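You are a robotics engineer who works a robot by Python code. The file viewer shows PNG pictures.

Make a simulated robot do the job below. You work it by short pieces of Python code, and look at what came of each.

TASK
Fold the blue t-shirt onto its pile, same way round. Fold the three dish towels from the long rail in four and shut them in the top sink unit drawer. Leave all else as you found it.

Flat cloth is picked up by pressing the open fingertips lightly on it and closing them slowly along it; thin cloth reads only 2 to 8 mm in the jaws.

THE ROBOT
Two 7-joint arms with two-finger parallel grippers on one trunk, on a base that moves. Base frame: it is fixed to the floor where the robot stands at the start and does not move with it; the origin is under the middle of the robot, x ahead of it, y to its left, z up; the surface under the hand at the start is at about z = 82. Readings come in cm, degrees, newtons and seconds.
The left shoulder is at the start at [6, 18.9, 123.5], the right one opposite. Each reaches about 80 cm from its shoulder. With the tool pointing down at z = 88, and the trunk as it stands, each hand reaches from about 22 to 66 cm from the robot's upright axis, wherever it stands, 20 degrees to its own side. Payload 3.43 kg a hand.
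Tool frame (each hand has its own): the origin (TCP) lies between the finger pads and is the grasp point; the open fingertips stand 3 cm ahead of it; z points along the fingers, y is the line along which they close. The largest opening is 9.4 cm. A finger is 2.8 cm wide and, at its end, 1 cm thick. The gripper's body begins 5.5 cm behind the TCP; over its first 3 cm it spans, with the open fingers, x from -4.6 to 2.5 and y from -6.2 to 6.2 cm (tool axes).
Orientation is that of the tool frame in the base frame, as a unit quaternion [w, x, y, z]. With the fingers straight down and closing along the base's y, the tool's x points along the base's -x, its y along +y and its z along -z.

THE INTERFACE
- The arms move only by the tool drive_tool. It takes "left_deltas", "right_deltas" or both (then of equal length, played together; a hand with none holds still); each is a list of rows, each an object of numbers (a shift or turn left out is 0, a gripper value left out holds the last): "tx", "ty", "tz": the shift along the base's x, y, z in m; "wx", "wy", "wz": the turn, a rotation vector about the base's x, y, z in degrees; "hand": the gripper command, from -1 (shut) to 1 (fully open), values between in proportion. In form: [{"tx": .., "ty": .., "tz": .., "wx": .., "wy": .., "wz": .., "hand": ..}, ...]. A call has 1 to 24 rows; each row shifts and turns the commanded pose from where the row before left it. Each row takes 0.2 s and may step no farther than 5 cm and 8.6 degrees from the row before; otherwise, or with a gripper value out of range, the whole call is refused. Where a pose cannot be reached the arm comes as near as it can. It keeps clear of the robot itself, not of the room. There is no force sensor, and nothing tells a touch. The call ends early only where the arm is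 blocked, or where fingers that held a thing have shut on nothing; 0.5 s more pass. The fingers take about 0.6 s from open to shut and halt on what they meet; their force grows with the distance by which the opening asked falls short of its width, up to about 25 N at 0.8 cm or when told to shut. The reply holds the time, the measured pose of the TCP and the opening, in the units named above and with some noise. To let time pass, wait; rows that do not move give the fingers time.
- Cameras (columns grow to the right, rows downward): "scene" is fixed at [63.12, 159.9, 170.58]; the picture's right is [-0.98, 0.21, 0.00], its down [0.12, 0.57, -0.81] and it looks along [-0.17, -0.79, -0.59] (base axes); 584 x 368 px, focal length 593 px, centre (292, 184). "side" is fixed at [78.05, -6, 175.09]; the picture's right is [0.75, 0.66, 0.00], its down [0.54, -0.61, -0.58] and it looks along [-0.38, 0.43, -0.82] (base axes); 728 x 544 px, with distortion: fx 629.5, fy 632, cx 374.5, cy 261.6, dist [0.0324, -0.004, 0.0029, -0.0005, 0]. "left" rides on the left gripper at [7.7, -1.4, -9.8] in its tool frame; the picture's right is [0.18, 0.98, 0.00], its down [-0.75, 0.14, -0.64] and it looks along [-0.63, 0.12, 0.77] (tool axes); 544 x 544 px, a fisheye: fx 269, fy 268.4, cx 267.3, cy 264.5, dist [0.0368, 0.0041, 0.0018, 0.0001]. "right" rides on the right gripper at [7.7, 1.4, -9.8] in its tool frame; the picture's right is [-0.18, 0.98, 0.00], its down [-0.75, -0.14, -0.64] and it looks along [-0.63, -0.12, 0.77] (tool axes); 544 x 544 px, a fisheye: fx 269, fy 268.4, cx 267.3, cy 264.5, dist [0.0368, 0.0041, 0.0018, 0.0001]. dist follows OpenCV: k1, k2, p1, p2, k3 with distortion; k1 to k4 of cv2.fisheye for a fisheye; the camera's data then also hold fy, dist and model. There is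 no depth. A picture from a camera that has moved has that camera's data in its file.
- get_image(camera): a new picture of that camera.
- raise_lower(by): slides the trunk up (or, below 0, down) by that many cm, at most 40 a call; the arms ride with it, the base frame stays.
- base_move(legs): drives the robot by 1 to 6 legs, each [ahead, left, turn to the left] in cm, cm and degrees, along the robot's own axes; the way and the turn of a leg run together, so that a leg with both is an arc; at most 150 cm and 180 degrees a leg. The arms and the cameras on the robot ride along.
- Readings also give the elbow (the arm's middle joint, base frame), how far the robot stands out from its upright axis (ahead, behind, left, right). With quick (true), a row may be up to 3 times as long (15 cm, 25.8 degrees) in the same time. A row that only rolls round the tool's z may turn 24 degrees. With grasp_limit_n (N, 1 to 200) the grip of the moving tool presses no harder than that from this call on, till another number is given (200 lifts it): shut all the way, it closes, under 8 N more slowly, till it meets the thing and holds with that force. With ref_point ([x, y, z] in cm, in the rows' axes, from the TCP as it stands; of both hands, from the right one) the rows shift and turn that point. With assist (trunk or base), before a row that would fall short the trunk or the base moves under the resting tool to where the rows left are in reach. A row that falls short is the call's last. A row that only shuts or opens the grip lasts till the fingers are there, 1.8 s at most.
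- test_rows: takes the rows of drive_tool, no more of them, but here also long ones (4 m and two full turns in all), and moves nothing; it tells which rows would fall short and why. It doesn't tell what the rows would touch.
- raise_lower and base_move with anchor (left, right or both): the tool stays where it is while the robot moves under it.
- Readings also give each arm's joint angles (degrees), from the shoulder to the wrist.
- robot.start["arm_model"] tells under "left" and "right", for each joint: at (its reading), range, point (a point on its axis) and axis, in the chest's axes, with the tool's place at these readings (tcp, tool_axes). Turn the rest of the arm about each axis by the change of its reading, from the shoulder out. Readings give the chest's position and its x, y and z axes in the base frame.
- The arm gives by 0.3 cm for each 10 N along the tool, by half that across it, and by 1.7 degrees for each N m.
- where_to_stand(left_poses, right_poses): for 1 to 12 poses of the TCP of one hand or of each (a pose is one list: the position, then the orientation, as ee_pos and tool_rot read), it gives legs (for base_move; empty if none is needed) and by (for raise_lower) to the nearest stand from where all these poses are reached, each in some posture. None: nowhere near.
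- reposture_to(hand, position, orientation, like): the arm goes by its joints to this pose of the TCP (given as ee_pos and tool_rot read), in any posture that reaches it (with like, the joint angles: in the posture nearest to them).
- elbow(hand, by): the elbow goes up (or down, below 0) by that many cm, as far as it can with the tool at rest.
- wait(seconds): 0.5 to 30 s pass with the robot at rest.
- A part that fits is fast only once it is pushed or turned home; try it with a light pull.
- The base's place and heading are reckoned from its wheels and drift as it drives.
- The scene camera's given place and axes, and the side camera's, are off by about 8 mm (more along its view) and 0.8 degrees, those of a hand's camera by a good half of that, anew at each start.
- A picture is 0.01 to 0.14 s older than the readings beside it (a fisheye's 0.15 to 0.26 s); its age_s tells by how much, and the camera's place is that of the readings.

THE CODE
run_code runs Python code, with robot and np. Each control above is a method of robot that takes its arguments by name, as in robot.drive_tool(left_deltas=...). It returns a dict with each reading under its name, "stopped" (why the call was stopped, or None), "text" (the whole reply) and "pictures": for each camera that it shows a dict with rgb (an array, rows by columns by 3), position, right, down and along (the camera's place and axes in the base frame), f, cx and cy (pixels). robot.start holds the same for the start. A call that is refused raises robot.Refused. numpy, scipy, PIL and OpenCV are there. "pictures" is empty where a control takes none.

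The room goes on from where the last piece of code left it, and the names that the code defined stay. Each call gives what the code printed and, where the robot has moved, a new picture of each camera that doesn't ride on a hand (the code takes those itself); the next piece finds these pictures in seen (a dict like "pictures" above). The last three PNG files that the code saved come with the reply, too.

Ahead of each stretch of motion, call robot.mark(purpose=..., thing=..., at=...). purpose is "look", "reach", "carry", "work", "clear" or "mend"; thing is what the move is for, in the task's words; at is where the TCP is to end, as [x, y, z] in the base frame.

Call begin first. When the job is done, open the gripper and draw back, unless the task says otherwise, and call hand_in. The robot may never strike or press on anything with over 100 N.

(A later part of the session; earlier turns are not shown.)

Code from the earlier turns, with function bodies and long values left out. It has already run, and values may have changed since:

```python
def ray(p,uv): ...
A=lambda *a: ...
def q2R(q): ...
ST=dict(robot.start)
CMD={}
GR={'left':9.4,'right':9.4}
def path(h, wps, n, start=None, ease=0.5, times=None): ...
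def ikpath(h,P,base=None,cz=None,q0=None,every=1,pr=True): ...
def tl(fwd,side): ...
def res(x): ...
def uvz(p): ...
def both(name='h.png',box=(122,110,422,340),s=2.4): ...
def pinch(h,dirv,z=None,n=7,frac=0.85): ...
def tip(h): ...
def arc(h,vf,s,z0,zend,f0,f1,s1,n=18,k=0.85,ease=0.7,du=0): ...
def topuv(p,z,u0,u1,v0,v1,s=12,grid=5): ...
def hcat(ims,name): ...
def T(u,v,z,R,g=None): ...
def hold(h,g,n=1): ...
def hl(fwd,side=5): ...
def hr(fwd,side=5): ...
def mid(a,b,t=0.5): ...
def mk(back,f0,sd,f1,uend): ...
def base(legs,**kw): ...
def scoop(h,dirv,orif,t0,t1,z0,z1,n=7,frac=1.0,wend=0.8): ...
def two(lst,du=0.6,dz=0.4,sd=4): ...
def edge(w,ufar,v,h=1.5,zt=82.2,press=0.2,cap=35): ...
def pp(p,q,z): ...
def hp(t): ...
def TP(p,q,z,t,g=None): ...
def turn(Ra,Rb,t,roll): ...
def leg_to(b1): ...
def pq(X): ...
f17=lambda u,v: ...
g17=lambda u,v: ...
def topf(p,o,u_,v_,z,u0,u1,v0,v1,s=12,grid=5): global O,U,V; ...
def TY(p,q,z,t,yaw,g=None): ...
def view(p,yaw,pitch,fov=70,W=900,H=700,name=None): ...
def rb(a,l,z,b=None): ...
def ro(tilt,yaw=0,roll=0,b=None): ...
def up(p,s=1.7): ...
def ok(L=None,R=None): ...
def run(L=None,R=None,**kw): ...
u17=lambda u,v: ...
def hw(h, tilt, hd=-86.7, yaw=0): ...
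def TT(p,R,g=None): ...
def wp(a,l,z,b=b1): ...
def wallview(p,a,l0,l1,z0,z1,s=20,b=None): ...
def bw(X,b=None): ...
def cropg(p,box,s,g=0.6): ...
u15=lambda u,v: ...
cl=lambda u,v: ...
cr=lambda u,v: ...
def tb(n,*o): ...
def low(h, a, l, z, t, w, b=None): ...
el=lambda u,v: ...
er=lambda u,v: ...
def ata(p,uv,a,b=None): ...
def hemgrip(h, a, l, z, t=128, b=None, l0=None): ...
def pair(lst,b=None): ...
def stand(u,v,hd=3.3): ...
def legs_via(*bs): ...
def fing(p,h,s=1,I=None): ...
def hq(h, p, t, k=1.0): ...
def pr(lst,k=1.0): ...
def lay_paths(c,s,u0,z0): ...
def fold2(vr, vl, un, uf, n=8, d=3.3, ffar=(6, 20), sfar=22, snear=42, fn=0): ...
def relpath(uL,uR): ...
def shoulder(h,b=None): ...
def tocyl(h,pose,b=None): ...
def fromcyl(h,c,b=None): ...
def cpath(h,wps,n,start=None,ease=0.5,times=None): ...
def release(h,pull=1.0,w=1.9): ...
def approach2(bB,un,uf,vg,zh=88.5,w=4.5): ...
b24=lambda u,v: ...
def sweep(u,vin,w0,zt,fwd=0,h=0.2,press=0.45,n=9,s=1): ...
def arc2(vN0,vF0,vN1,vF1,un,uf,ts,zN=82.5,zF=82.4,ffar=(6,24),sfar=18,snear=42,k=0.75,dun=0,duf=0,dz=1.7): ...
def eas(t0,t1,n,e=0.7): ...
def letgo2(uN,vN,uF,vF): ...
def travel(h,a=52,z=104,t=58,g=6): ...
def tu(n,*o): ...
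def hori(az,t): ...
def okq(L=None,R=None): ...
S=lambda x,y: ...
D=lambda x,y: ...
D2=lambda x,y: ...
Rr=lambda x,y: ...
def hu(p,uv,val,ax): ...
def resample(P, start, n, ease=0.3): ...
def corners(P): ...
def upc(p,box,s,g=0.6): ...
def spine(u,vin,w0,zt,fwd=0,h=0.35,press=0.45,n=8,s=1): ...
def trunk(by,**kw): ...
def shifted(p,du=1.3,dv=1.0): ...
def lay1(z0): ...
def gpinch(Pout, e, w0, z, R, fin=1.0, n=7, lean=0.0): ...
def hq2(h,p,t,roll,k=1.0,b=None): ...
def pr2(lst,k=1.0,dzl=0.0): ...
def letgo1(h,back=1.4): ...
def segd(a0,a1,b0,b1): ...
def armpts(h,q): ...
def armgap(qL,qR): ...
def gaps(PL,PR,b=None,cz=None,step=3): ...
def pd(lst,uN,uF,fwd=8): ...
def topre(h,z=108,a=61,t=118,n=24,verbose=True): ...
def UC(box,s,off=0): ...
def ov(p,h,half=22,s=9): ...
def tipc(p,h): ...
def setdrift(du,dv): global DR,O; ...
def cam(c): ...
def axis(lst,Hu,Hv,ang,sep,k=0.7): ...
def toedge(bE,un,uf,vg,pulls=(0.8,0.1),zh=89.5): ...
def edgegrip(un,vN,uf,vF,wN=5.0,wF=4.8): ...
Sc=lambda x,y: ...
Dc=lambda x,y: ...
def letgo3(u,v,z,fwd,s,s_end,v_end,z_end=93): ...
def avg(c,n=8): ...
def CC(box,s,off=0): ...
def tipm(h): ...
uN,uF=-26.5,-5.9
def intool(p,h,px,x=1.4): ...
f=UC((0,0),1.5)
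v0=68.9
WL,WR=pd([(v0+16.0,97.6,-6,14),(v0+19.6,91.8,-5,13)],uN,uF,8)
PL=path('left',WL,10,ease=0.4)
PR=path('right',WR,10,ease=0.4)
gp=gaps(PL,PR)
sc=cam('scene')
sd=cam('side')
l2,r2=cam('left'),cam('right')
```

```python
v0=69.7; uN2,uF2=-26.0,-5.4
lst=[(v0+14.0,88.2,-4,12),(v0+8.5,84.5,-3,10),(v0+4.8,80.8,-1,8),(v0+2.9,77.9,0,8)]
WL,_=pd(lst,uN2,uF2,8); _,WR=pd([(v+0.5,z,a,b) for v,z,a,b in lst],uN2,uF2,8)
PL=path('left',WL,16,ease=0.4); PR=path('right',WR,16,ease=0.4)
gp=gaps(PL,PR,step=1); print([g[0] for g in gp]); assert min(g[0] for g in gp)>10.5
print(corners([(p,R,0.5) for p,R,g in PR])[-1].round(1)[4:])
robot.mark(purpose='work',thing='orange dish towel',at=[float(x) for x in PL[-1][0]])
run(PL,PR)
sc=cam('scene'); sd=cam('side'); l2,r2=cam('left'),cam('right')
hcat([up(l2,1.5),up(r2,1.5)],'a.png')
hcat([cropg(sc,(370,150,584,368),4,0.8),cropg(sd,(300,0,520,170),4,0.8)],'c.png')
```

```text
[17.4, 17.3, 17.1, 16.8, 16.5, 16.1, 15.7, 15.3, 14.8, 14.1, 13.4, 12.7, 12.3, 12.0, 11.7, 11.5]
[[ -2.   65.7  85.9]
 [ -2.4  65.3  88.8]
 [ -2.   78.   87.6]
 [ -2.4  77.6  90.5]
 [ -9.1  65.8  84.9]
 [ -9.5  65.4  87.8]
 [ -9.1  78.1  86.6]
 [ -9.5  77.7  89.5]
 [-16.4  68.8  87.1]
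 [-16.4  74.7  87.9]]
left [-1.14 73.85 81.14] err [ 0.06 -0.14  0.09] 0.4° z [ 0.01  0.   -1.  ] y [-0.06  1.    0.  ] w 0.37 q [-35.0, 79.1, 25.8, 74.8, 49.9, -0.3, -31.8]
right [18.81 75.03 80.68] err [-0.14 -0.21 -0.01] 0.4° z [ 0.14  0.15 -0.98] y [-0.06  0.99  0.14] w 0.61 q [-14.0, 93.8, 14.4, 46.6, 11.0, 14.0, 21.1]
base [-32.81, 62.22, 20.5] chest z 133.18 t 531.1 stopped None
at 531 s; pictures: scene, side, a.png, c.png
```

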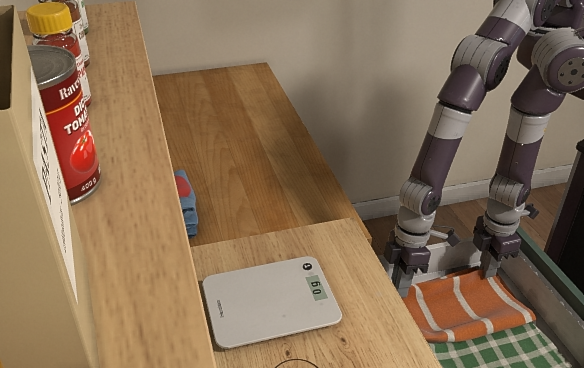

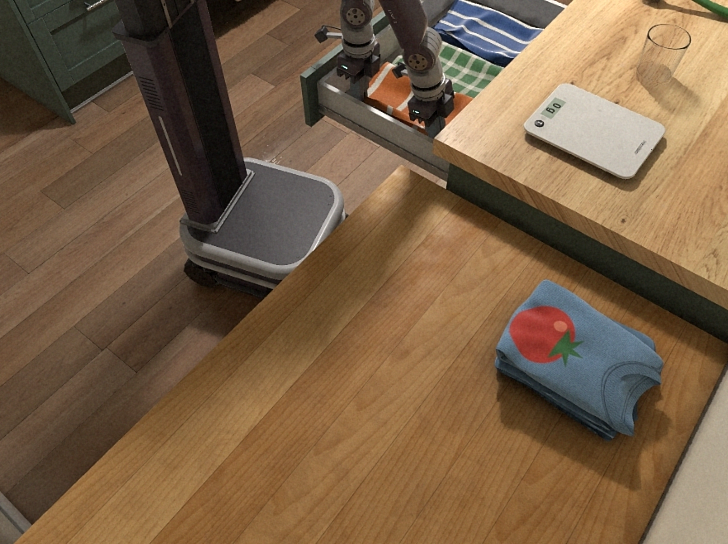

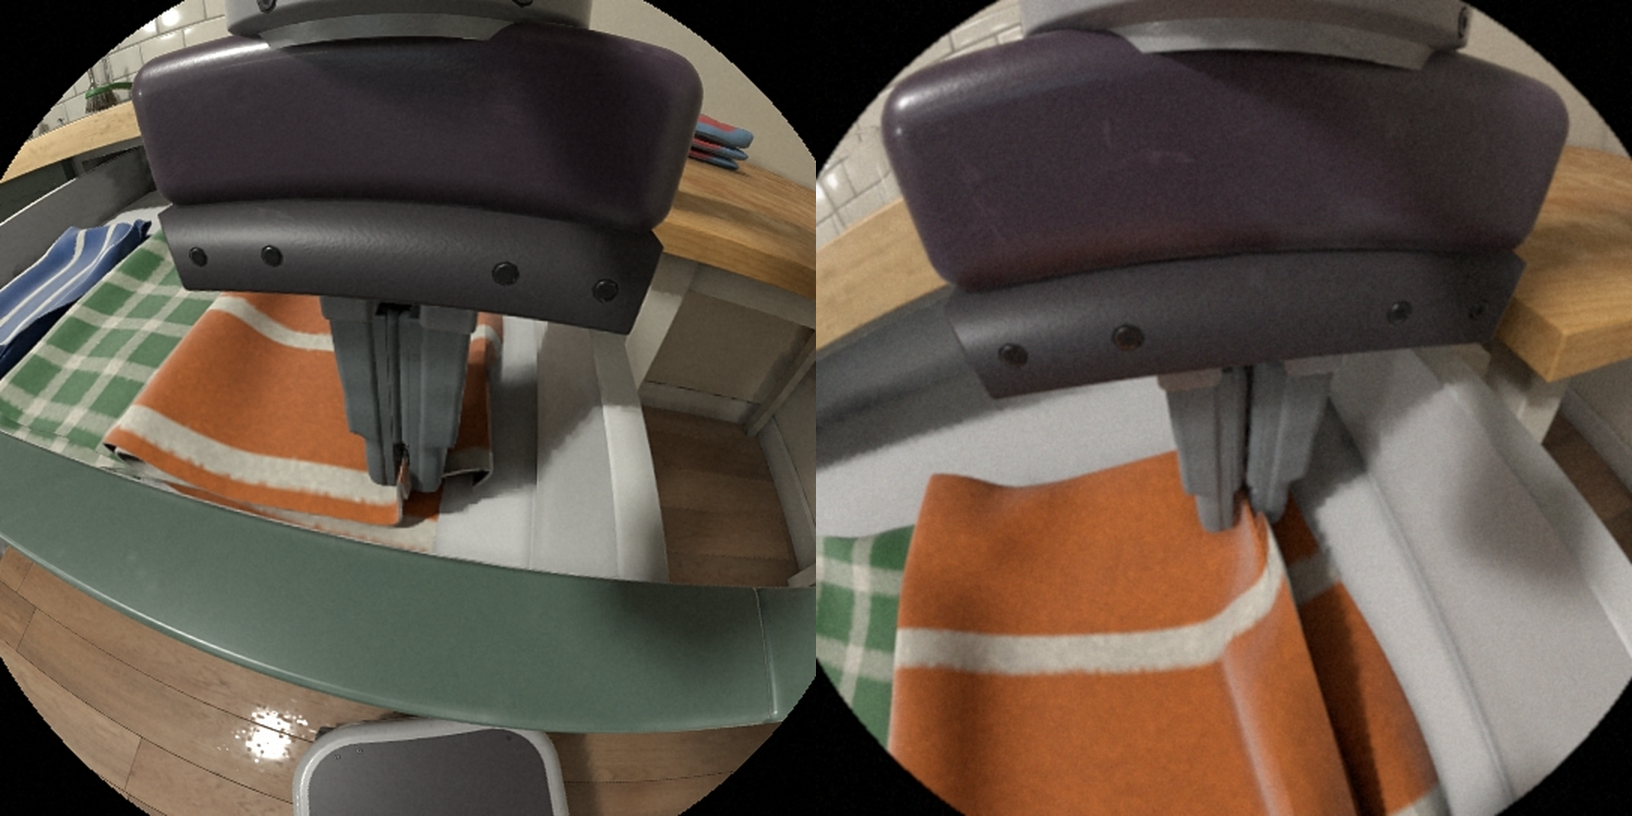

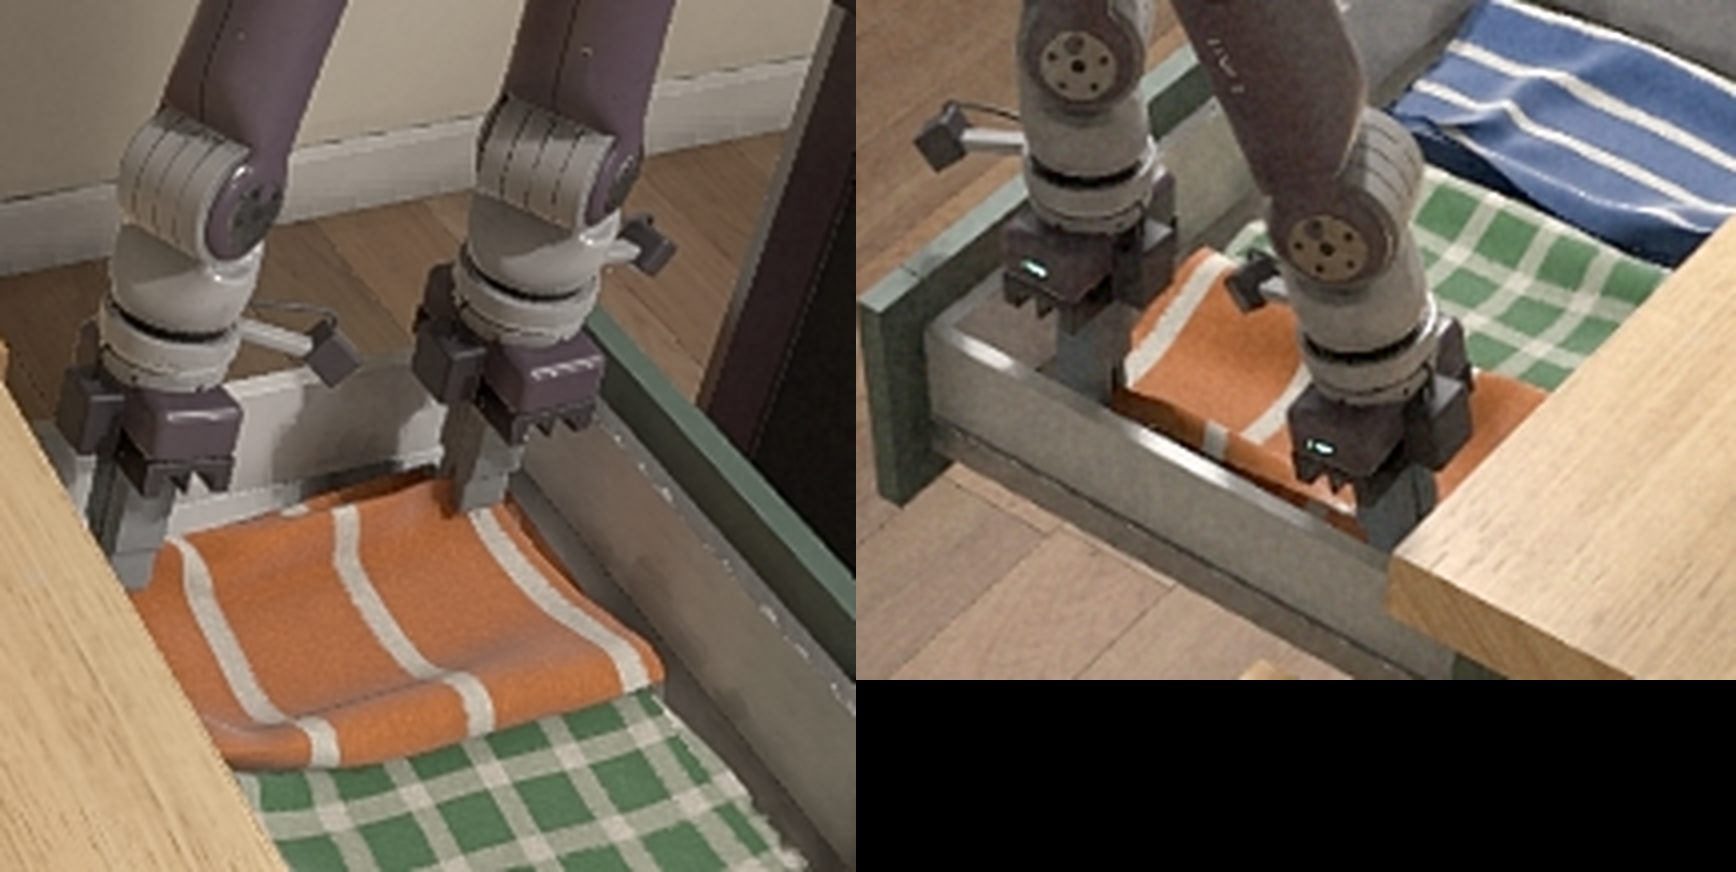

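```python
def letgo4(u,v,z,fwd,s,s_end,v_end,z_end,u_end):
    P=[T(u,v-0.3,z,tl(fwd,s),1.7),T(u,v-1.0,z+0.1,tl(fwd,s),3.1),T(u,v-1.4,z+1.0,tl(fwd,s),3.6),T(u,v-1.6,z+3.2,tl(fwd,s),3.7)]
    return P+path('left',[T((2*u+u_end)/3,v-0.6,(z+z_end)/2+2,tl(fwd,(s+s_end)/2),3.7),T(u_end,v_end,z_end,tl(fwd,s_end),3.7)],8,start=P[-1],ease=0.3)
PL=letgo4(uN2,72.6,78.05,0,0,-5,78,96,-26.5); PR=letgo4(uF2,73.1,77.75,8,8,10,73,97,-8.5)
gp=gaps(PL,PR,step=1); print([g[0] for g in gp], ok(PL,PR))
o=ikpath('left',PL)
```

```text
[11.4, 11.3, 11.3, 11.4, 11.6, 12.0, 12.5, 13.2, 14.4, 15.8, 17.1, 18.1] True
l 0 [-1.2 73.7 81. ] q [-35.  81.  23.  76.  50.   0. -32.] e 0.00 elb [ -5.  75. 129.] wr [ -1.  74. 102.]
l 1 [-1.1 73.  81.1] q [-36.  82.  20.  78.  50.   0. -32.] e 0.00 elb [ -5.  74. 129.] wr [ -1.  73. 102.]
l 2 [-1.1 72.6 82. ] q [-36.  80.  20.  79.  50.   0. -31.] e 0.00 elb [ -4.  74. 130.] wr [ -1.  73. 103.]
l 3 [-1.1 72.4 84.2] q [-37.  76.  22.  83.  51.   0. -31.] e 0.00 elb [ -4.  73. 132.] wr [ -1.  72. 105.]
l 4 [-1.1 72.5 85.9] q [-36.  70.  26.  83.  51.   1. -32.] e 0.00 elb [ -5.  74. 133.] wr [ -1.  73. 106.]
l 5 [-1.2 72.7 87.9] q [-36.  64.  30.  84.  51.   1. -32.] e 0.00 elb [ -5.  74. 135.] wr [ -1.  73. 108.]
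l 6 [-1.3 73.1 90.2] q [-35.  58.  34.  86.  51.   2. -34.] e 0.00 elb [ -6.  75. 138.] wr [ -1.  74. 111.]
l 7 [-1.4 73.7 92.6] q [-33.  52.  36.  89.  51.   3. -35.] e 0.00 elb [ -6.  76. 140.] wr [ -1.  75. 113.]
l 8 [-1.5 75.  94.8] q [-30.  47.  38.  91.  50.   4. -37.] e 0.00 elb [ -7.  77. 142.] wr [ -2.  76. 115.]
l 9 [-1.7 76.6 96.7] q [-27.  43.  39.  94.  49.   5. -39.] e 0.00 elb [ -7.  79. 144.] wr [ -2.  78. 117.]
l 10 [-1.9 78.2 98. ] q [-24.  40.  40.  96.  48.   6. -40.] e 0.00 elb [ -8.  80. 145.] wr [ -2.  80. 118.]
l 11 [-2.  79.6 99. ] q [-21.  38.  39.  98.  46.   7. -42.] e 0.00 elb [ -8.  81. 146.] wr [ -2.  81. 119.]
at 531 s; pictures: scene, side
```

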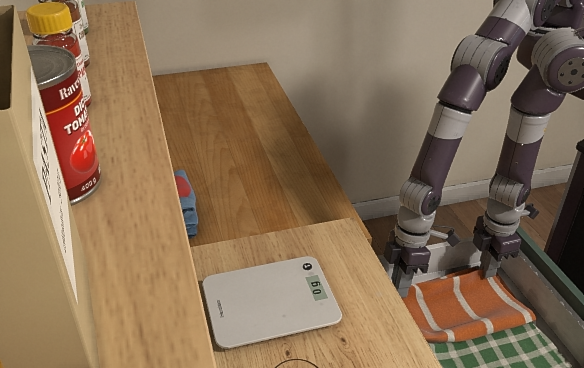

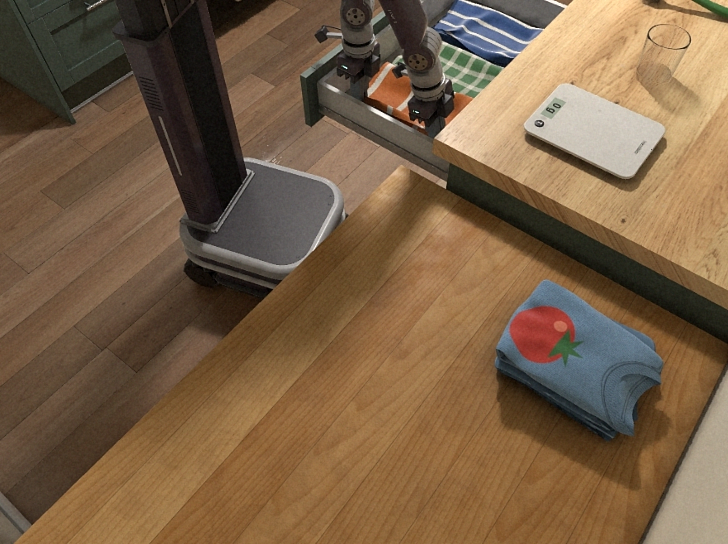

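```python
robot.mark(purpose='clear',thing='orange dish towel',at=[float(x) for x in PL[-1][0]])
run(PL,PR)
sc=cam('scene'); sd=cam('side'); l2,r2=cam('left'),cam('right')
hcat([up(l2,1.5),up(r2,1.5)],'a.png')
hcat([topuv(l2,77.2,-42,4,60,105,17),topuv(r2,77.2,-42,4,60,105,17)],'b.png')
hcat([cropg(sc,(370,150,584,368),4,0.8),cropg(sd,(300,0,520,170),4,0.8)],'c.png')
```

```text
left [-2.05 79.55 99.02] err [-0.03 -0.06  0.03] 0.2° z [ 0.   -0.09 -1.  ] y [-0.06  0.99 -0.09] w 3.64 q [-22.1, 37.8, 39.7, 97.8, 51.0, 6.6, -45.7]
right [15.75 74.74 99.91] err [-0.11 -0.12 -0.02] 0.3° z [ 0.13  0.18 -0.97] y [-0.06  0.98  0.18] w 3.64 q [-15.1, 47.7, 31.9, 78.2, 22.6, 10.6, 11.1]
base [-32.81, 62.22, 20.5] chest z 133.56 t 534.1 stopped None
at 534 s; pictures: scene, side, a.png, b.png, c.png
```

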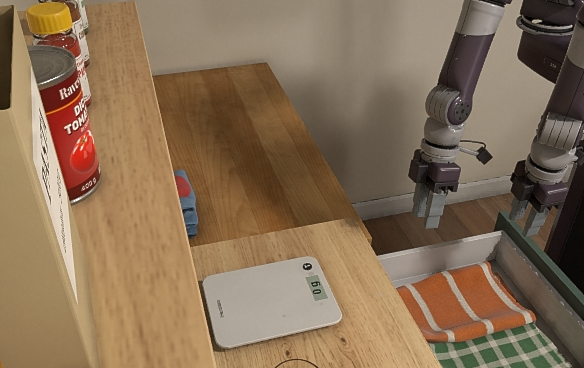

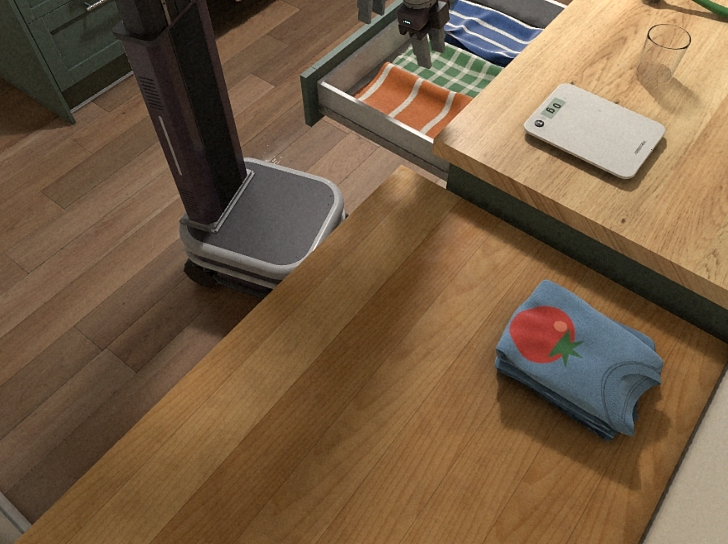

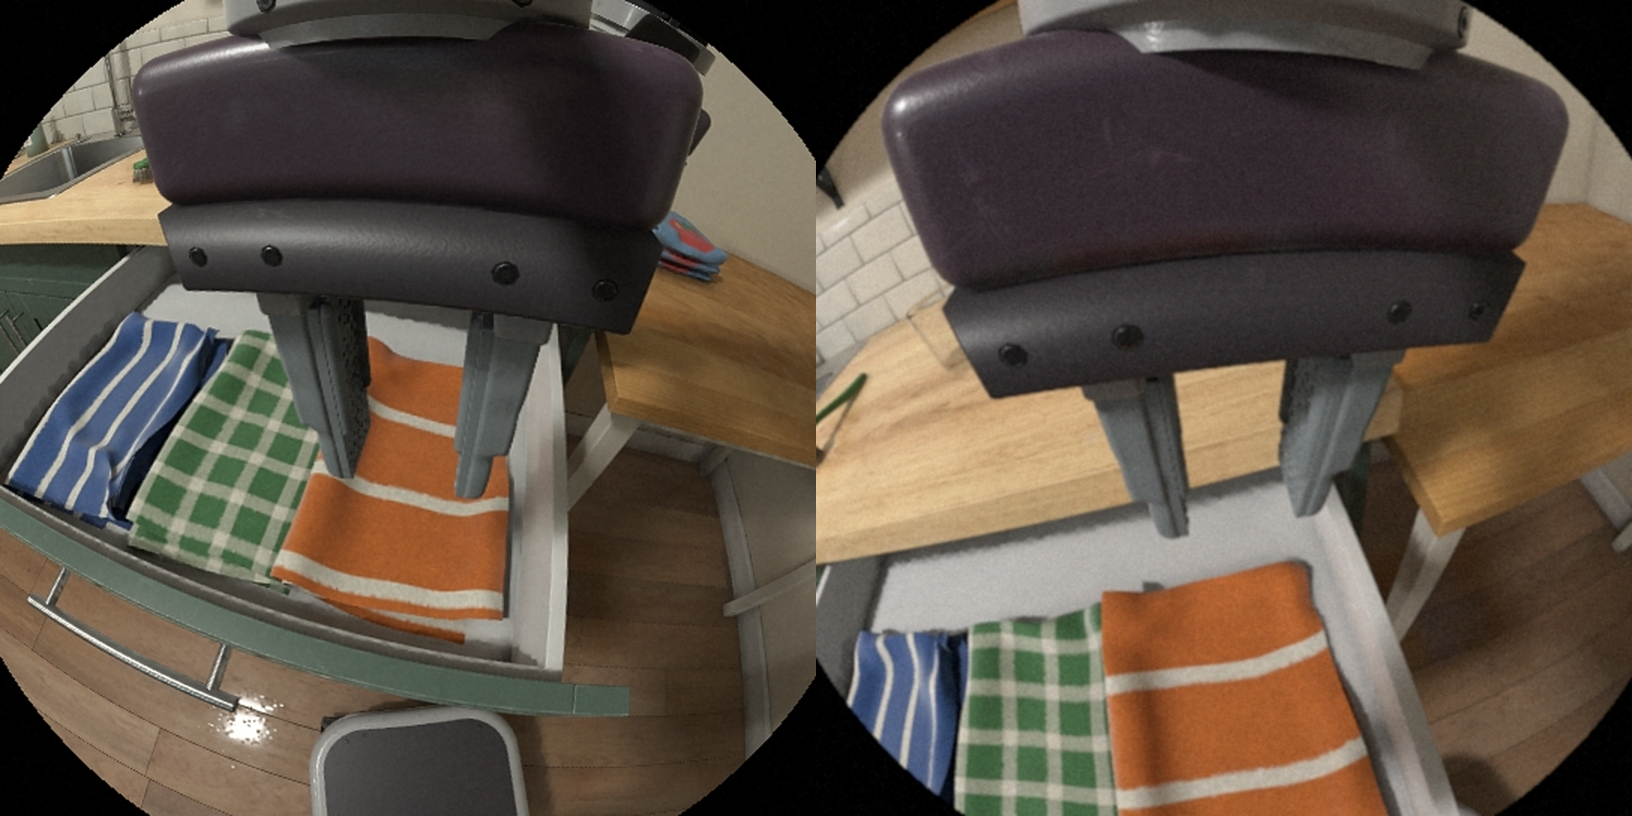

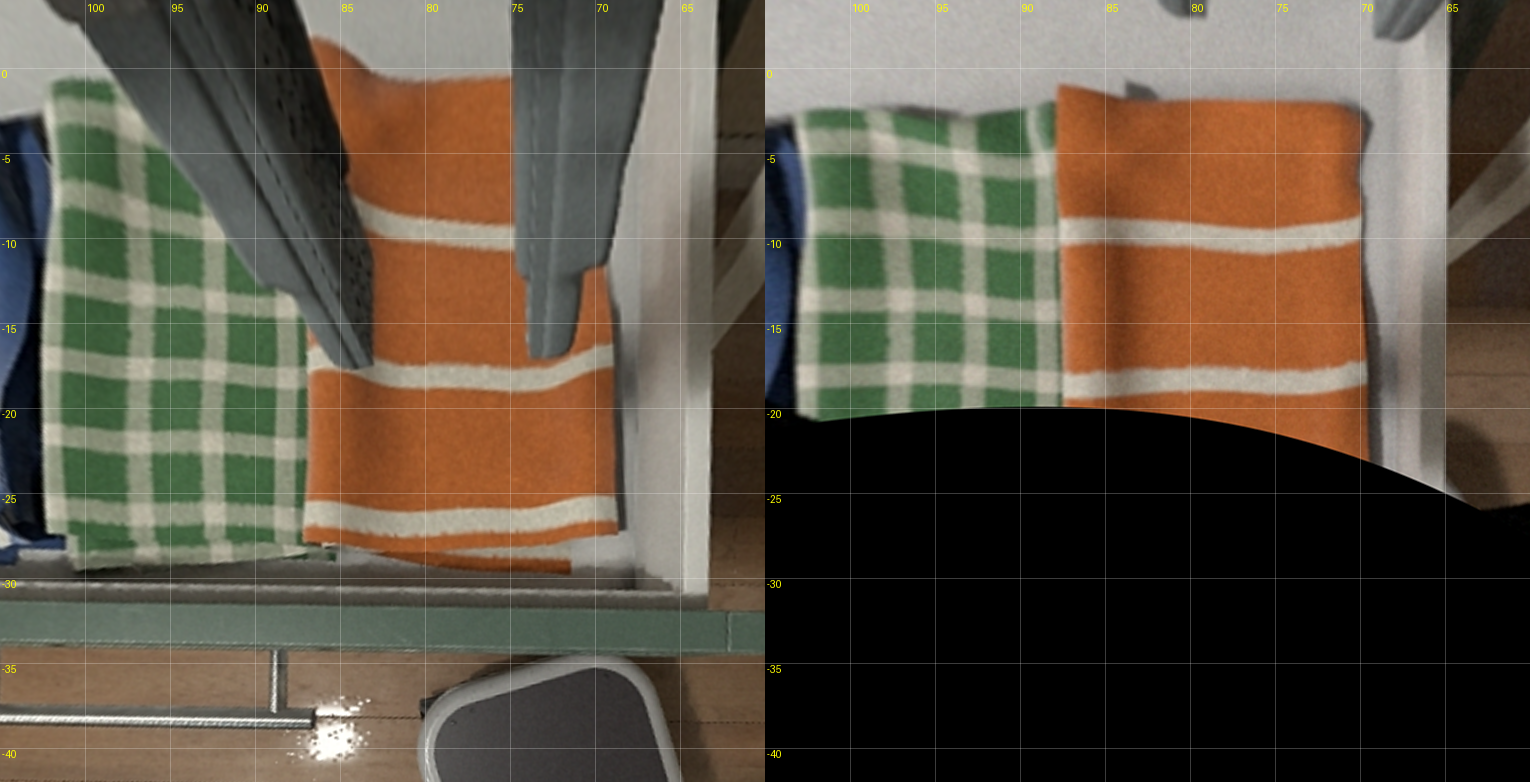

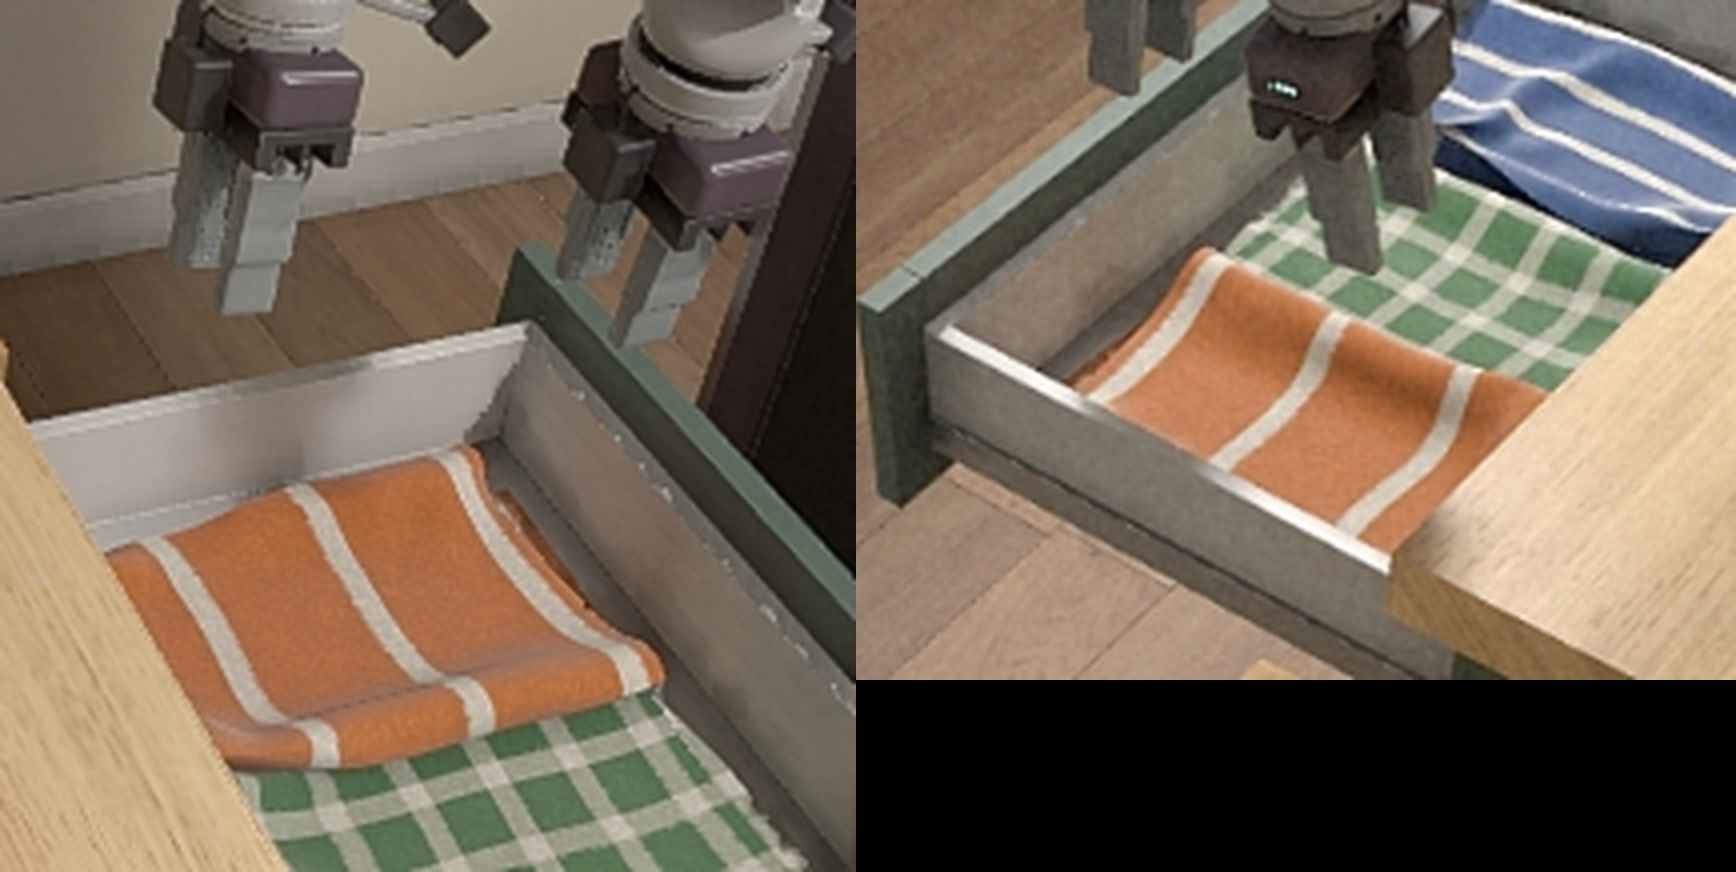

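```python
fs=CC((370,150),4); fd=CC((300,0),4,856)
tu('spine near',(sc,fs(625,655)),(sd,fd(1215,258)))
tu('spine mid',(sc,fs(462,680)),(sd,fd(1336,316)))
tu('spine far',(sc,fs(312,725)),(sd,fd(1468,372)))
l2=avg('left',6)
hcat([topuv(l2,77.5,-42,4,80,128,22),cropg(sd,(420,0,570,80),5,0.8)],'a.png')
hcat([upc(l2,(0,190,200,490),4,0.7)],'b.png')
```

```text
spine near [-27.2  85.9  79. ] [0.24, 0.24]
spine mid [-18.1  85.4  79.4] [0.26, 0.26]
spine far [-9.5 86.  79.4] [0.4, 0.4]
at 534 s; pictures: a.png, b.png
```

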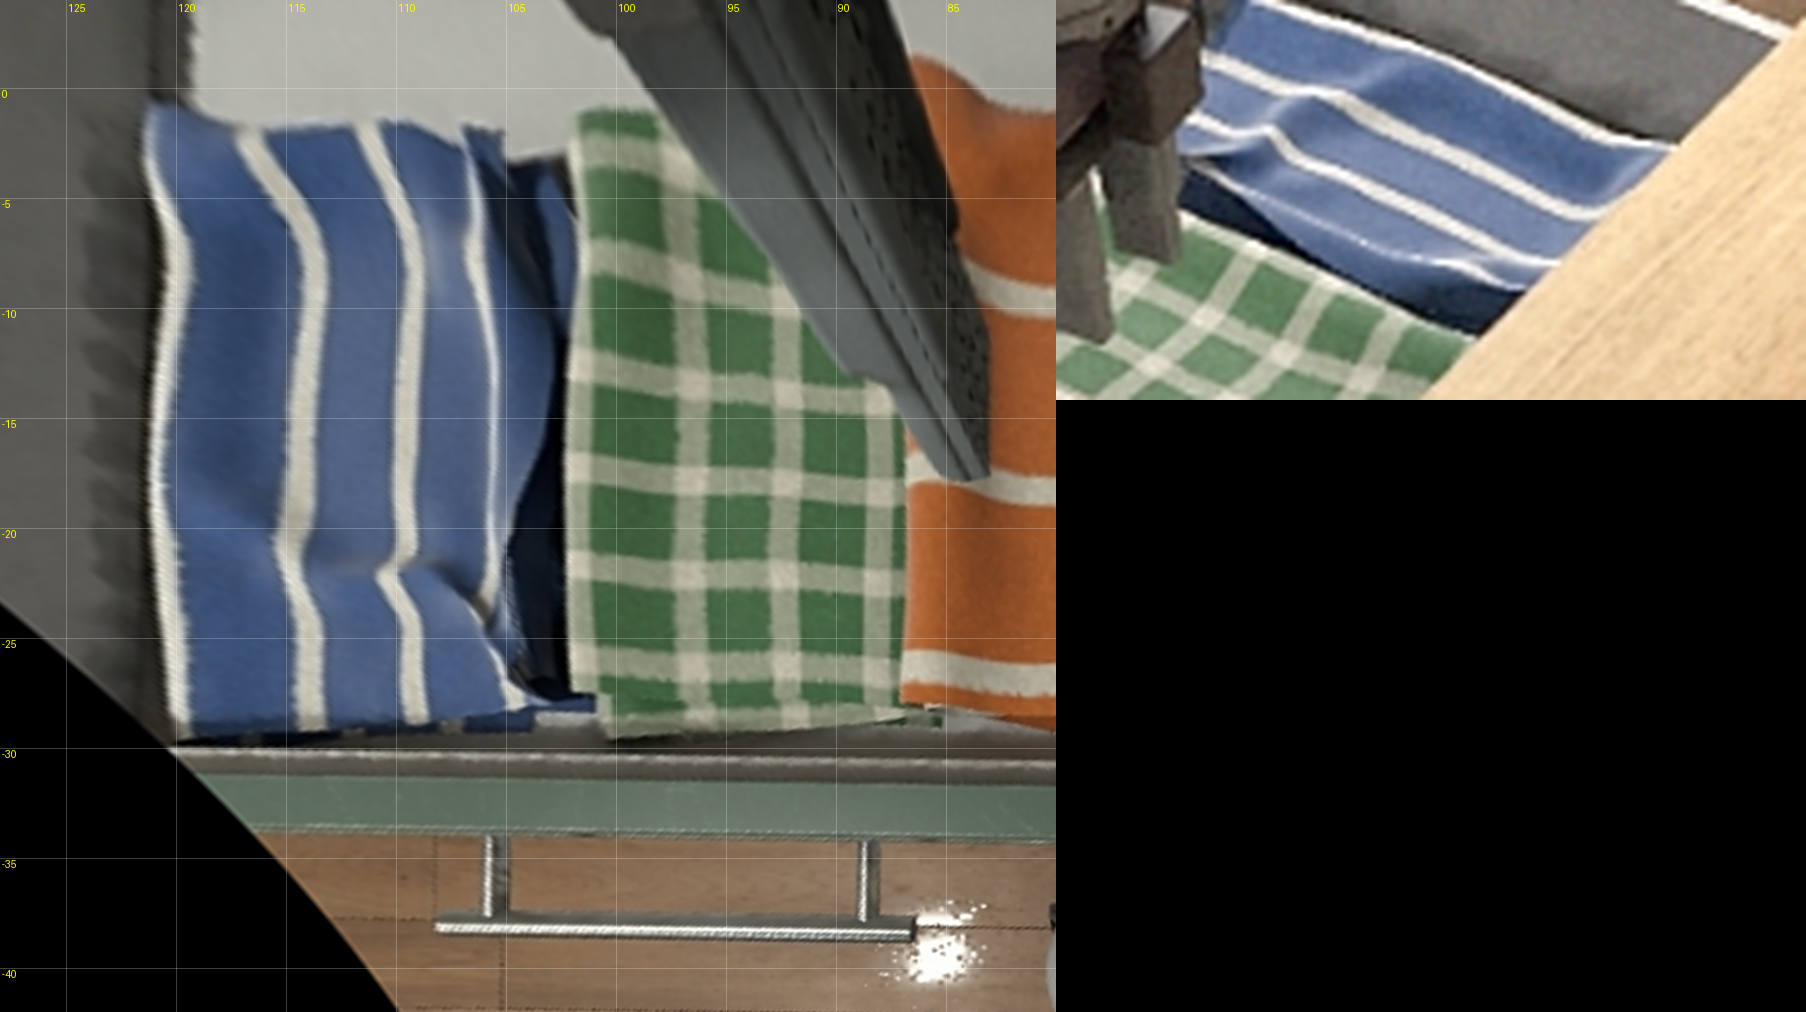

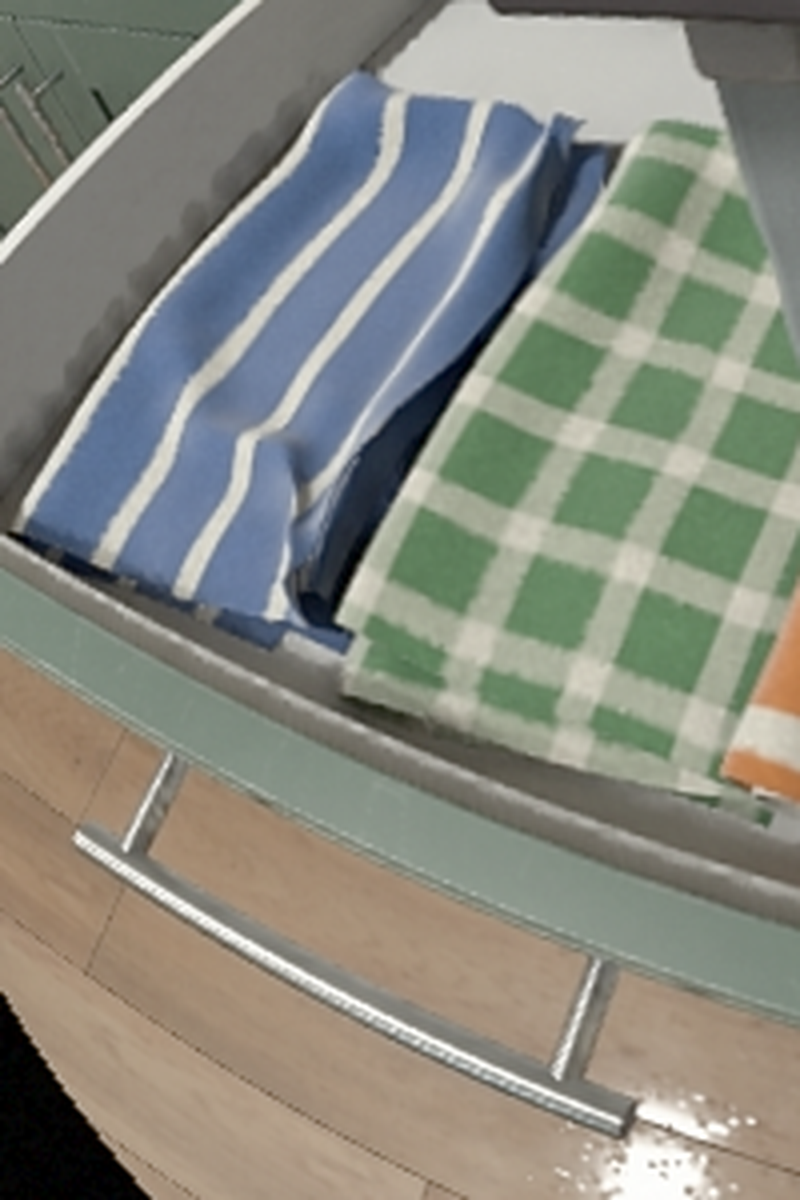

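```python
print([j['range'] for j in robot.start['arm_model']['left']['joints']] if 'joints' in robot.start['arm_model']['left'] else robot.start['arm_model']['left'])
hcat([cropg(sc,(485,195,545,255),12,0.8),cropg(sd,(285,55,345,135),10,0.8)],'a.png')
hcat([topuv(l2,86.5,-42,8,55,105,18)],'b.png')
```

```text
{'at': [15.89, 34.75, 14.77, 97.85, -0.11, 32.07, -15.99], 'range': [[-129.0, 129.0], [-18.0, 155.0], [-26.0, 95.0], [2.0, 147.0], [-164.0, 164.0], [-115.0, 55.0], [-172.0, 172.0]], 'point': [[5.81, 18.81, -9.94], [5.79, 18.81, 0.06], [14.47, 21.28, 13.12], [28.24, 25.2, 20.82], [35.55, 27.28, 15.41], [45.11, 30.0, -0.06], [45.19, 30.03, -7.06]], 'axis': [[-0.0017, -0.0006, 1.0], [-0.2739, 0.9618, 0.0001], [-0.2739, 0.9618, 0.0001], [-0.2739, 0.9618, 0.0001], [-0.52, -0.1482, 0.8412], [-0.2723, 0.9622, 0.0012], [-0.0108, -0.0043, 0.9999]], 'slides': [False, False, False, False, False, False, False], 'tcp': [45.33, 30.09, -20.56], 'tool_axes': [[-0.9999, 0.0033, -0.0108], [0.0032, 1.0, 0.0043], [0.0108, 0.0043, -0.9999]]}
at 534 s; pictures: a.png, b.png
```

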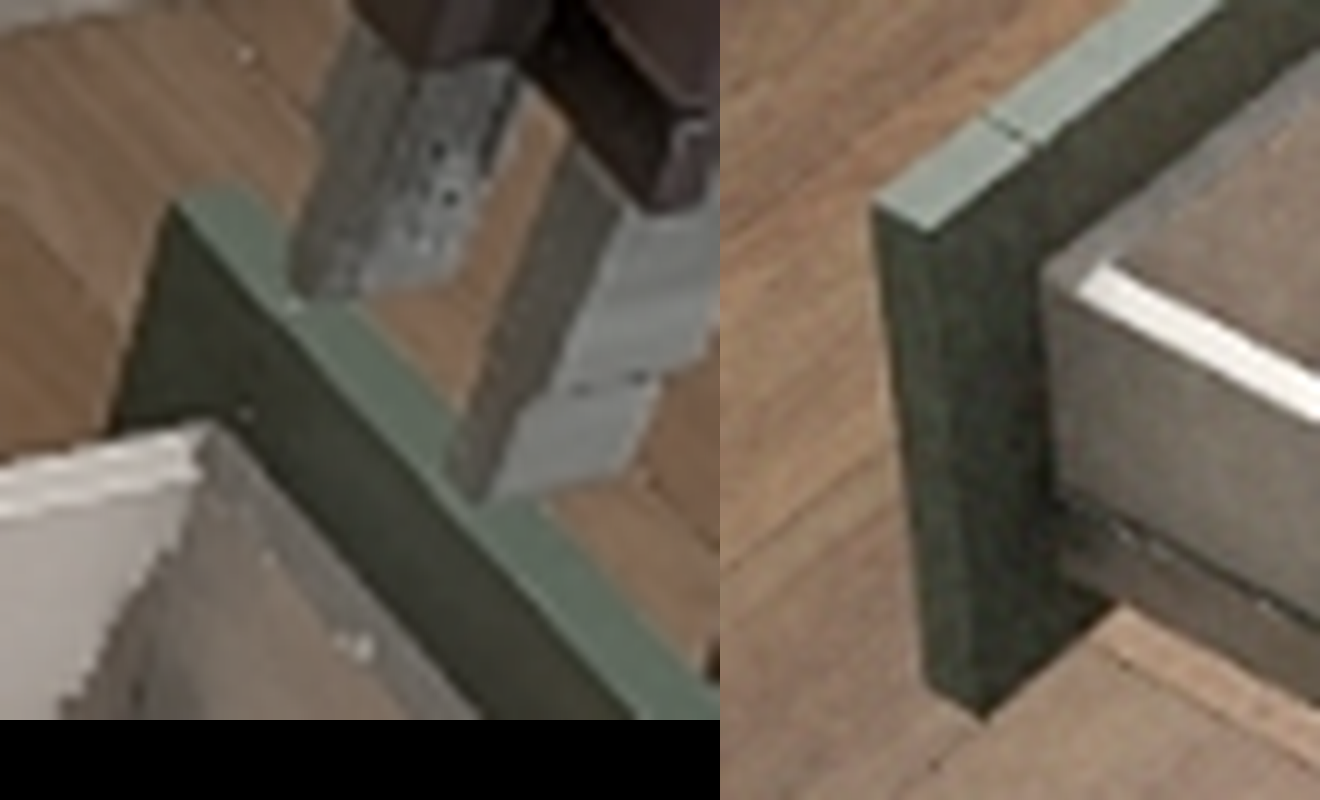

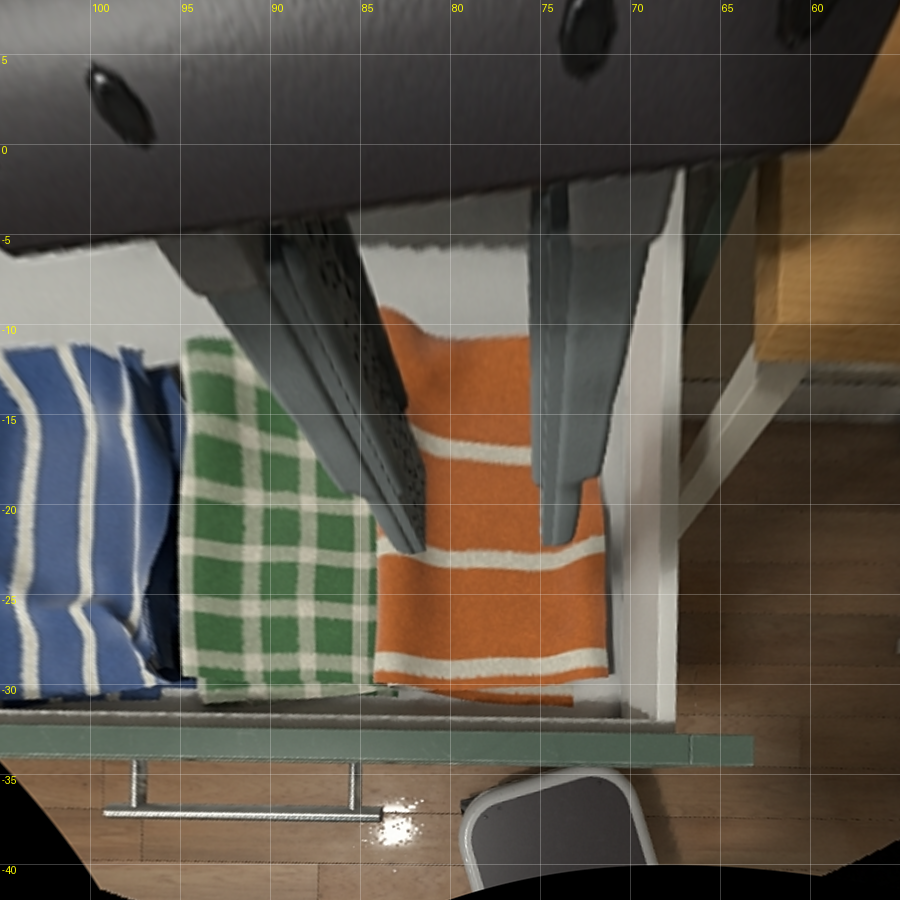

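```python
fs=CC((485,195),12); fd=CC((285,55),10,720)
tu('top inner corner',(sc,fs(174,200)),(sd,fd(930,232)))
tu('top outer corner',(sc,fs(238,184)),(sd,fd(873,200)))
print('bottom',hu(sd,fd(985,720),-33.3,0),hu(sd,fd(928,686),-35.1,0))
def pushp(ue,v,z,t,g=None):
    # ue,z: front edge of the fingertip
    r=np.radians(t); return T(ue-1.4*np.cos(r),v,z-1.4*np.sin(r),tl(t,0),g)
for cz in (122.5,120):
    P=[pushp(u,80,80,t) for u,t in zip(np.linspace(-37,6.3,10),np.linspace(20,62,10))]
    o=ikpath('left',P,cz=cz)
print(tocyl('left',CMD['left']),tocyl('right',CMD['right']))
```

```text
top inner corner [-33.2  63.2  86.6] [0.22, 0.22]
top outer corner [-34.7  63.1  86.7] [0.13, 0.13]
bottom [-33.3  63.4  72.2] [-35.1  63.5  72.2]
l 0 [-14.9  80.6  82.3] q [-28.  37.  73. 101.   5. -51.   8.] e 0.00 elb [-11.  79. 127.] wr [-22.  80. 102.]
l 1 [-10.3  80.9  82.1] q [-26.  38.  71.  97.   5. -50.   5.] e 0.00 elb [-10.  80. 127.] wr [-19.  80. 101.]
l 2 [-5.7 81.1 81.9] q [-25.  40.  68.  92.   5. -49.   3.] e 0.00 elb [-10.  80. 126.] wr [-16.  81. 100.]
l 3 [-1.  81.4 81.7] q [-24.  44.  65.  86.   5. -48.   2.] e 0.00 elb [ -9.  81. 126.] wr [-12.  81.  99.]
l 4 [ 3.6 81.7 81.5] q [-23.  48.  62.  80.   5. -47.   1.] e 0.00 elb [ -8.  81. 125.] wr [-9. 81. 97.]
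l 5 [ 8.3 82.  81.2] q [-22.  53.  58.  72.   5. -46.   0.] e 0.00 elb [ -8.  81. 123.] wr [-6. 81. 96.]
l 6 [13.1 82.2 81. ] q [-21.  59.  53.  65.   4. -45.  -0.] e 0.00 elb [ -7.  81. 122.] wr [-2. 81. 95.]
l 7 [17.8 82.5 80.7] q [-21.  67.  48.  56.   4. -43.  -1.] e 0.00 elb [ -6.  82. 119.] wr [ 2. 82. 93.]
l 8 [22.5 82.8 80.4] q [-21.  76.  40.  47.   4. -41.  -1.] e 0.00 elb [ -6.  82. 116.] wr [ 5. 82. 92.]
l 9 [27.3 83.  80.2] q [-20.  88.  30.  36.   5. -36.  -2.] e 0.00 elb [ -6.  82. 113.] wr [ 9. 82. 90.]
l 0 [-14.9  80.6  82.3] q [-28.  31.  73. 107.   5. -50.   7.] e 0.00 elb [-11.  79. 127.] wr [-22.  80. 102.]
l 1 [-10.3  80.9  82.1] q [-26.  32.  70. 102.   5. -49.   5.] e 0.00 elb [-11.  80. 127.] wr [-19.  80. 101.]
l 2 [-5.7 81.1 81.9] q [-25.  34.  68.  97.   5. -48.   3.] e 0.00 elb [-10.  80. 127.] wr [-16.  81. 100.]
l 3 [-1.  81.4 81.7] q [-24.  38.  65.  91.   5. -47.   2.] e 0.00 elb [-10.  81. 126.] wr [-12.  81.  99.]
l 4 [ 3.6 81.7 81.5] q [-23.  42.  62.  84.   5. -47.   1.] e 0.00 elb [ -9.  81. 125.] wr [-9. 81. 97.]
l 5 [ 8.3 82.  81.2] q [-22.  47.  59.  77.   5. -46.   0.] e 0.00 elb [ -8.  81. 123.] wr [-6. 81. 96.]
l 6 [13.1 82.2 81. ] q [-21.  53.  54.  69.   4. -45.  -0.] e 0.00 elb [ -7.  81. 121.] wr [-2. 81. 95.]
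l 7 [17.8 82.5 80.7] q [-21.  61.  49.  61.   4. -43.  -1.] e 0.00 elb [ -6.  82. 119.] wr [ 2. 82. 93.]
l 8 [22.5 82.8 80.4] q [-21.  70.  43.  51.   4. -41.  -1.] e 0.00 elb [ -6.  82. 116.] wr [ 5. 82. 92.]
l 9 [27.3 83.  80.2] q [-20.  81.  33.  41.   5. -37.  -2.] e 0.00 elb [ -5.  82. 113.] wr [ 9. 82. 90.]
[-21.42  31.86 119.41   0.37  -4.99   4.23] [ 15.37  41.95 119.92  12.14   4.01 -33.7 ]
at 534 s; pictures: none, as the robot has not moved
```

```python
stL=(CMD['left'][0],CMD['left'][1],GR['left']); stR=(CMD['right'][0],CMD['right'][1],GR['right'])
W=pushp(-36.8,80,91,15,0.0)
c0=tocyl('left',stL); c1=tocyl('left',W); print(c0,c1)
ca=c0+(c1-c0)*0.06; ca[4]=0; ca[3]=c0[3]-1.0
cb=c0+(c1-c0)*0.55; cb[4]=0; cb[2]=c0[2]-1.0
PL=cpath('left',[(*fromcyl('left',ca),3.0),(*fromcyl('left',cb),1.0),W],14,times=[0.27,0.62,1.0],ease=0.2)
d0=tocyl('right',stR); d1=A(-8,36,130,0,0,-12)
PR=cpath('right',[(*fromcyl('right',d1),None)],14)
print(ok(PL,PR),[g[0] for g in gaps(PL,PR,step=2)])
o=ikpath('left',PL); o=ikpath('right',PR,every=3)
C=corners([(p,R,g) for p,R,g in PL]); print(C[:,:4].mean(1).round(1)); print(uvz(PR[-1][0]))
```

```text
[-21.42  31.86 119.41   0.37  -4.99   4.23] [-26.87  14.24 113.34  14.8    2.49   9.35]
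NOT OK [[1.6 2.8]
 [2.4 1.4]] left hand would fall short: row 13, 14 (row 13: the arm would meet the robot's body; short by 0.6 cm and 0.0 degrees; the last pose is in reach with the trunk moved by 5.0 cm; with assist the robot looks for a place from which the rows are in reach)
False [18.3, 19.5, 22.3, 25.6, 27.9, 29.6, 31.0]
l 0 [-2.3 80.2 98.9] q [-21.  42.  33. 102.  48.   5. -43.] e 0.00 elb [ -7.  81. 146.] wr [ -2.  81. 119.]
l 1 [-2.5 80.7 98.8] q [-21.  45.  28. 106.  46.   3. -42.] e 0.00 elb [ -7.  81. 146.] wr [ -2.  81. 119.]
l 2 [-2.9 81.1 98.7] q [-22.  47.  24. 108.  46.   1. -41.] e 0.00 elb [ -6.  81. 146.] wr [ -3.  81. 119.]
l 3 [-3.3 81.2 98.6] q [-22.  46.  26. 108.  46.   0. -41.] e 0.00 elb [ -6.  81. 146.] wr [ -3.  81. 119.]
l 4 [-4.  81.1 98.5] q [-22.  40.  36. 103.  46.   0. -41.] e 0.00 elb [ -7.  81. 146.] wr [ -4.  81. 119.]
l 5 [-5.2 80.9 98.4] q [-23.  40.  37. 107.  -1.  -6.   6.] e 0.00 elb [ -8.  81. 146.] wr [ -6.  81. 119.]
l 6 [-6.8 80.5 98.3] q [-23.  38.  40. 110.  -0. -13.   6.] e 0.00 elb [ -8.  81. 146.] wr [ -8.  81. 119.]
l 7 [-8.3 80.3 98.2] q [-24.  37.  43. 113.  -0. -20.   7.] e 0.00 elb [ -8.  80. 146.] wr [-11.  80. 119.]
l 8 [-9.6 80.1 97.9] q [-25.  36.  46. 114.  -0. -26.   7.] e 0.00 elb [ -8.  80. 145.] wr [-13.  80. 118.]
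l 9 [-10.8  80.1  97.3] q [-25.  37.  49. 115.   1. -31.   7.] e 0.00 elb [ -8.  80. 144.] wr [-15.  80. 117.]
l 10 [-11.9  80.2  96.5] q [-26.  38.  51. 114.   1. -36.   7.] e 0.00 elb [ -8.  80. 143.] wr [-16.  80. 117.]
l 11 [-12.8  80.3  95.5] q [-26.  40.  54. 113.   2. -40.   7.] e 0.00 elb [ -8.  79. 141.] wr [-18.  80. 116.]
l 12 [-13.7  80.5  94.6] q [-26.  43.  56. 112.   3. -44.   7.] e 0.00 elb [ -8.  79. 140.] wr [-19.  80. 114.]
l 13 [-14.5  80.6  93.5] q [-27.  45.  58. 110.   3. -48.   7.] e 0.00 elb [ -8.  79. 138.] wr [-20.  80. 113.]
r 0 [ 16.   74.  100.3] q [-15.  48.  30.  79.  19.  12.  14.] e 0.00 elb [  2.  63. 144.] wr [ 13.  71. 120.]
r 3 [ 16.5  70.3 101.8] q [-11.  45.  30.  83.  14.  13.  15.] e 0.00 elb [  3.  61. 146.] wr [ 14.  68. 122.]
r 6 [ 16.5  64.1 104.6] q [-4. 38. 30. 90.  7. 16. 16.] e 0.00 elb [  3.  57. 149.] wr [ 15.  63. 125.]
r 9 [ 15.5  58.3 107.4] q [ 3. 32. 30. 97.  2. 19. 14.] e 0.00 elb [  2.  54. 152.] wr [ 15.  58. 128.]
r 12 [ 14.6  55.1 109.1] q [  7.  28.  30. 100.   0.  22.  13.] e 0.00 elb [  1.  52. 153.] wr [ 14.  55. 130.]
r 13 [ 14.4  54.4 109.5] q [  8.  27.  29. 101.  -0.  23.  12.] e 0.00 elb [  1.  51. 154.] wr [ 14.  54. 130.]
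[[-26.7  78.6  95.9]
 [-27.   79.2  95.8]
 [-27.3  79.7  95.7]
 [-27.7  80.   95.6]
 [-28.4  79.9  95.5]
 [-29.5  79.7  95.4]
 [-30.9  79.4  95.3]
 [-32.4  79.2  95.2]
 [-33.6  79.1  95. ]
 [-34.7  79.2  94.4]
 [-35.7  79.3  93.6]
 [-36.6  79.5  92.6]
 [-37.4  79.8  91.6]
 [-38.2  80.   90.6]]
[-11.58  52.13 109.5 ]
at 534 s; pictures: scene, side
```

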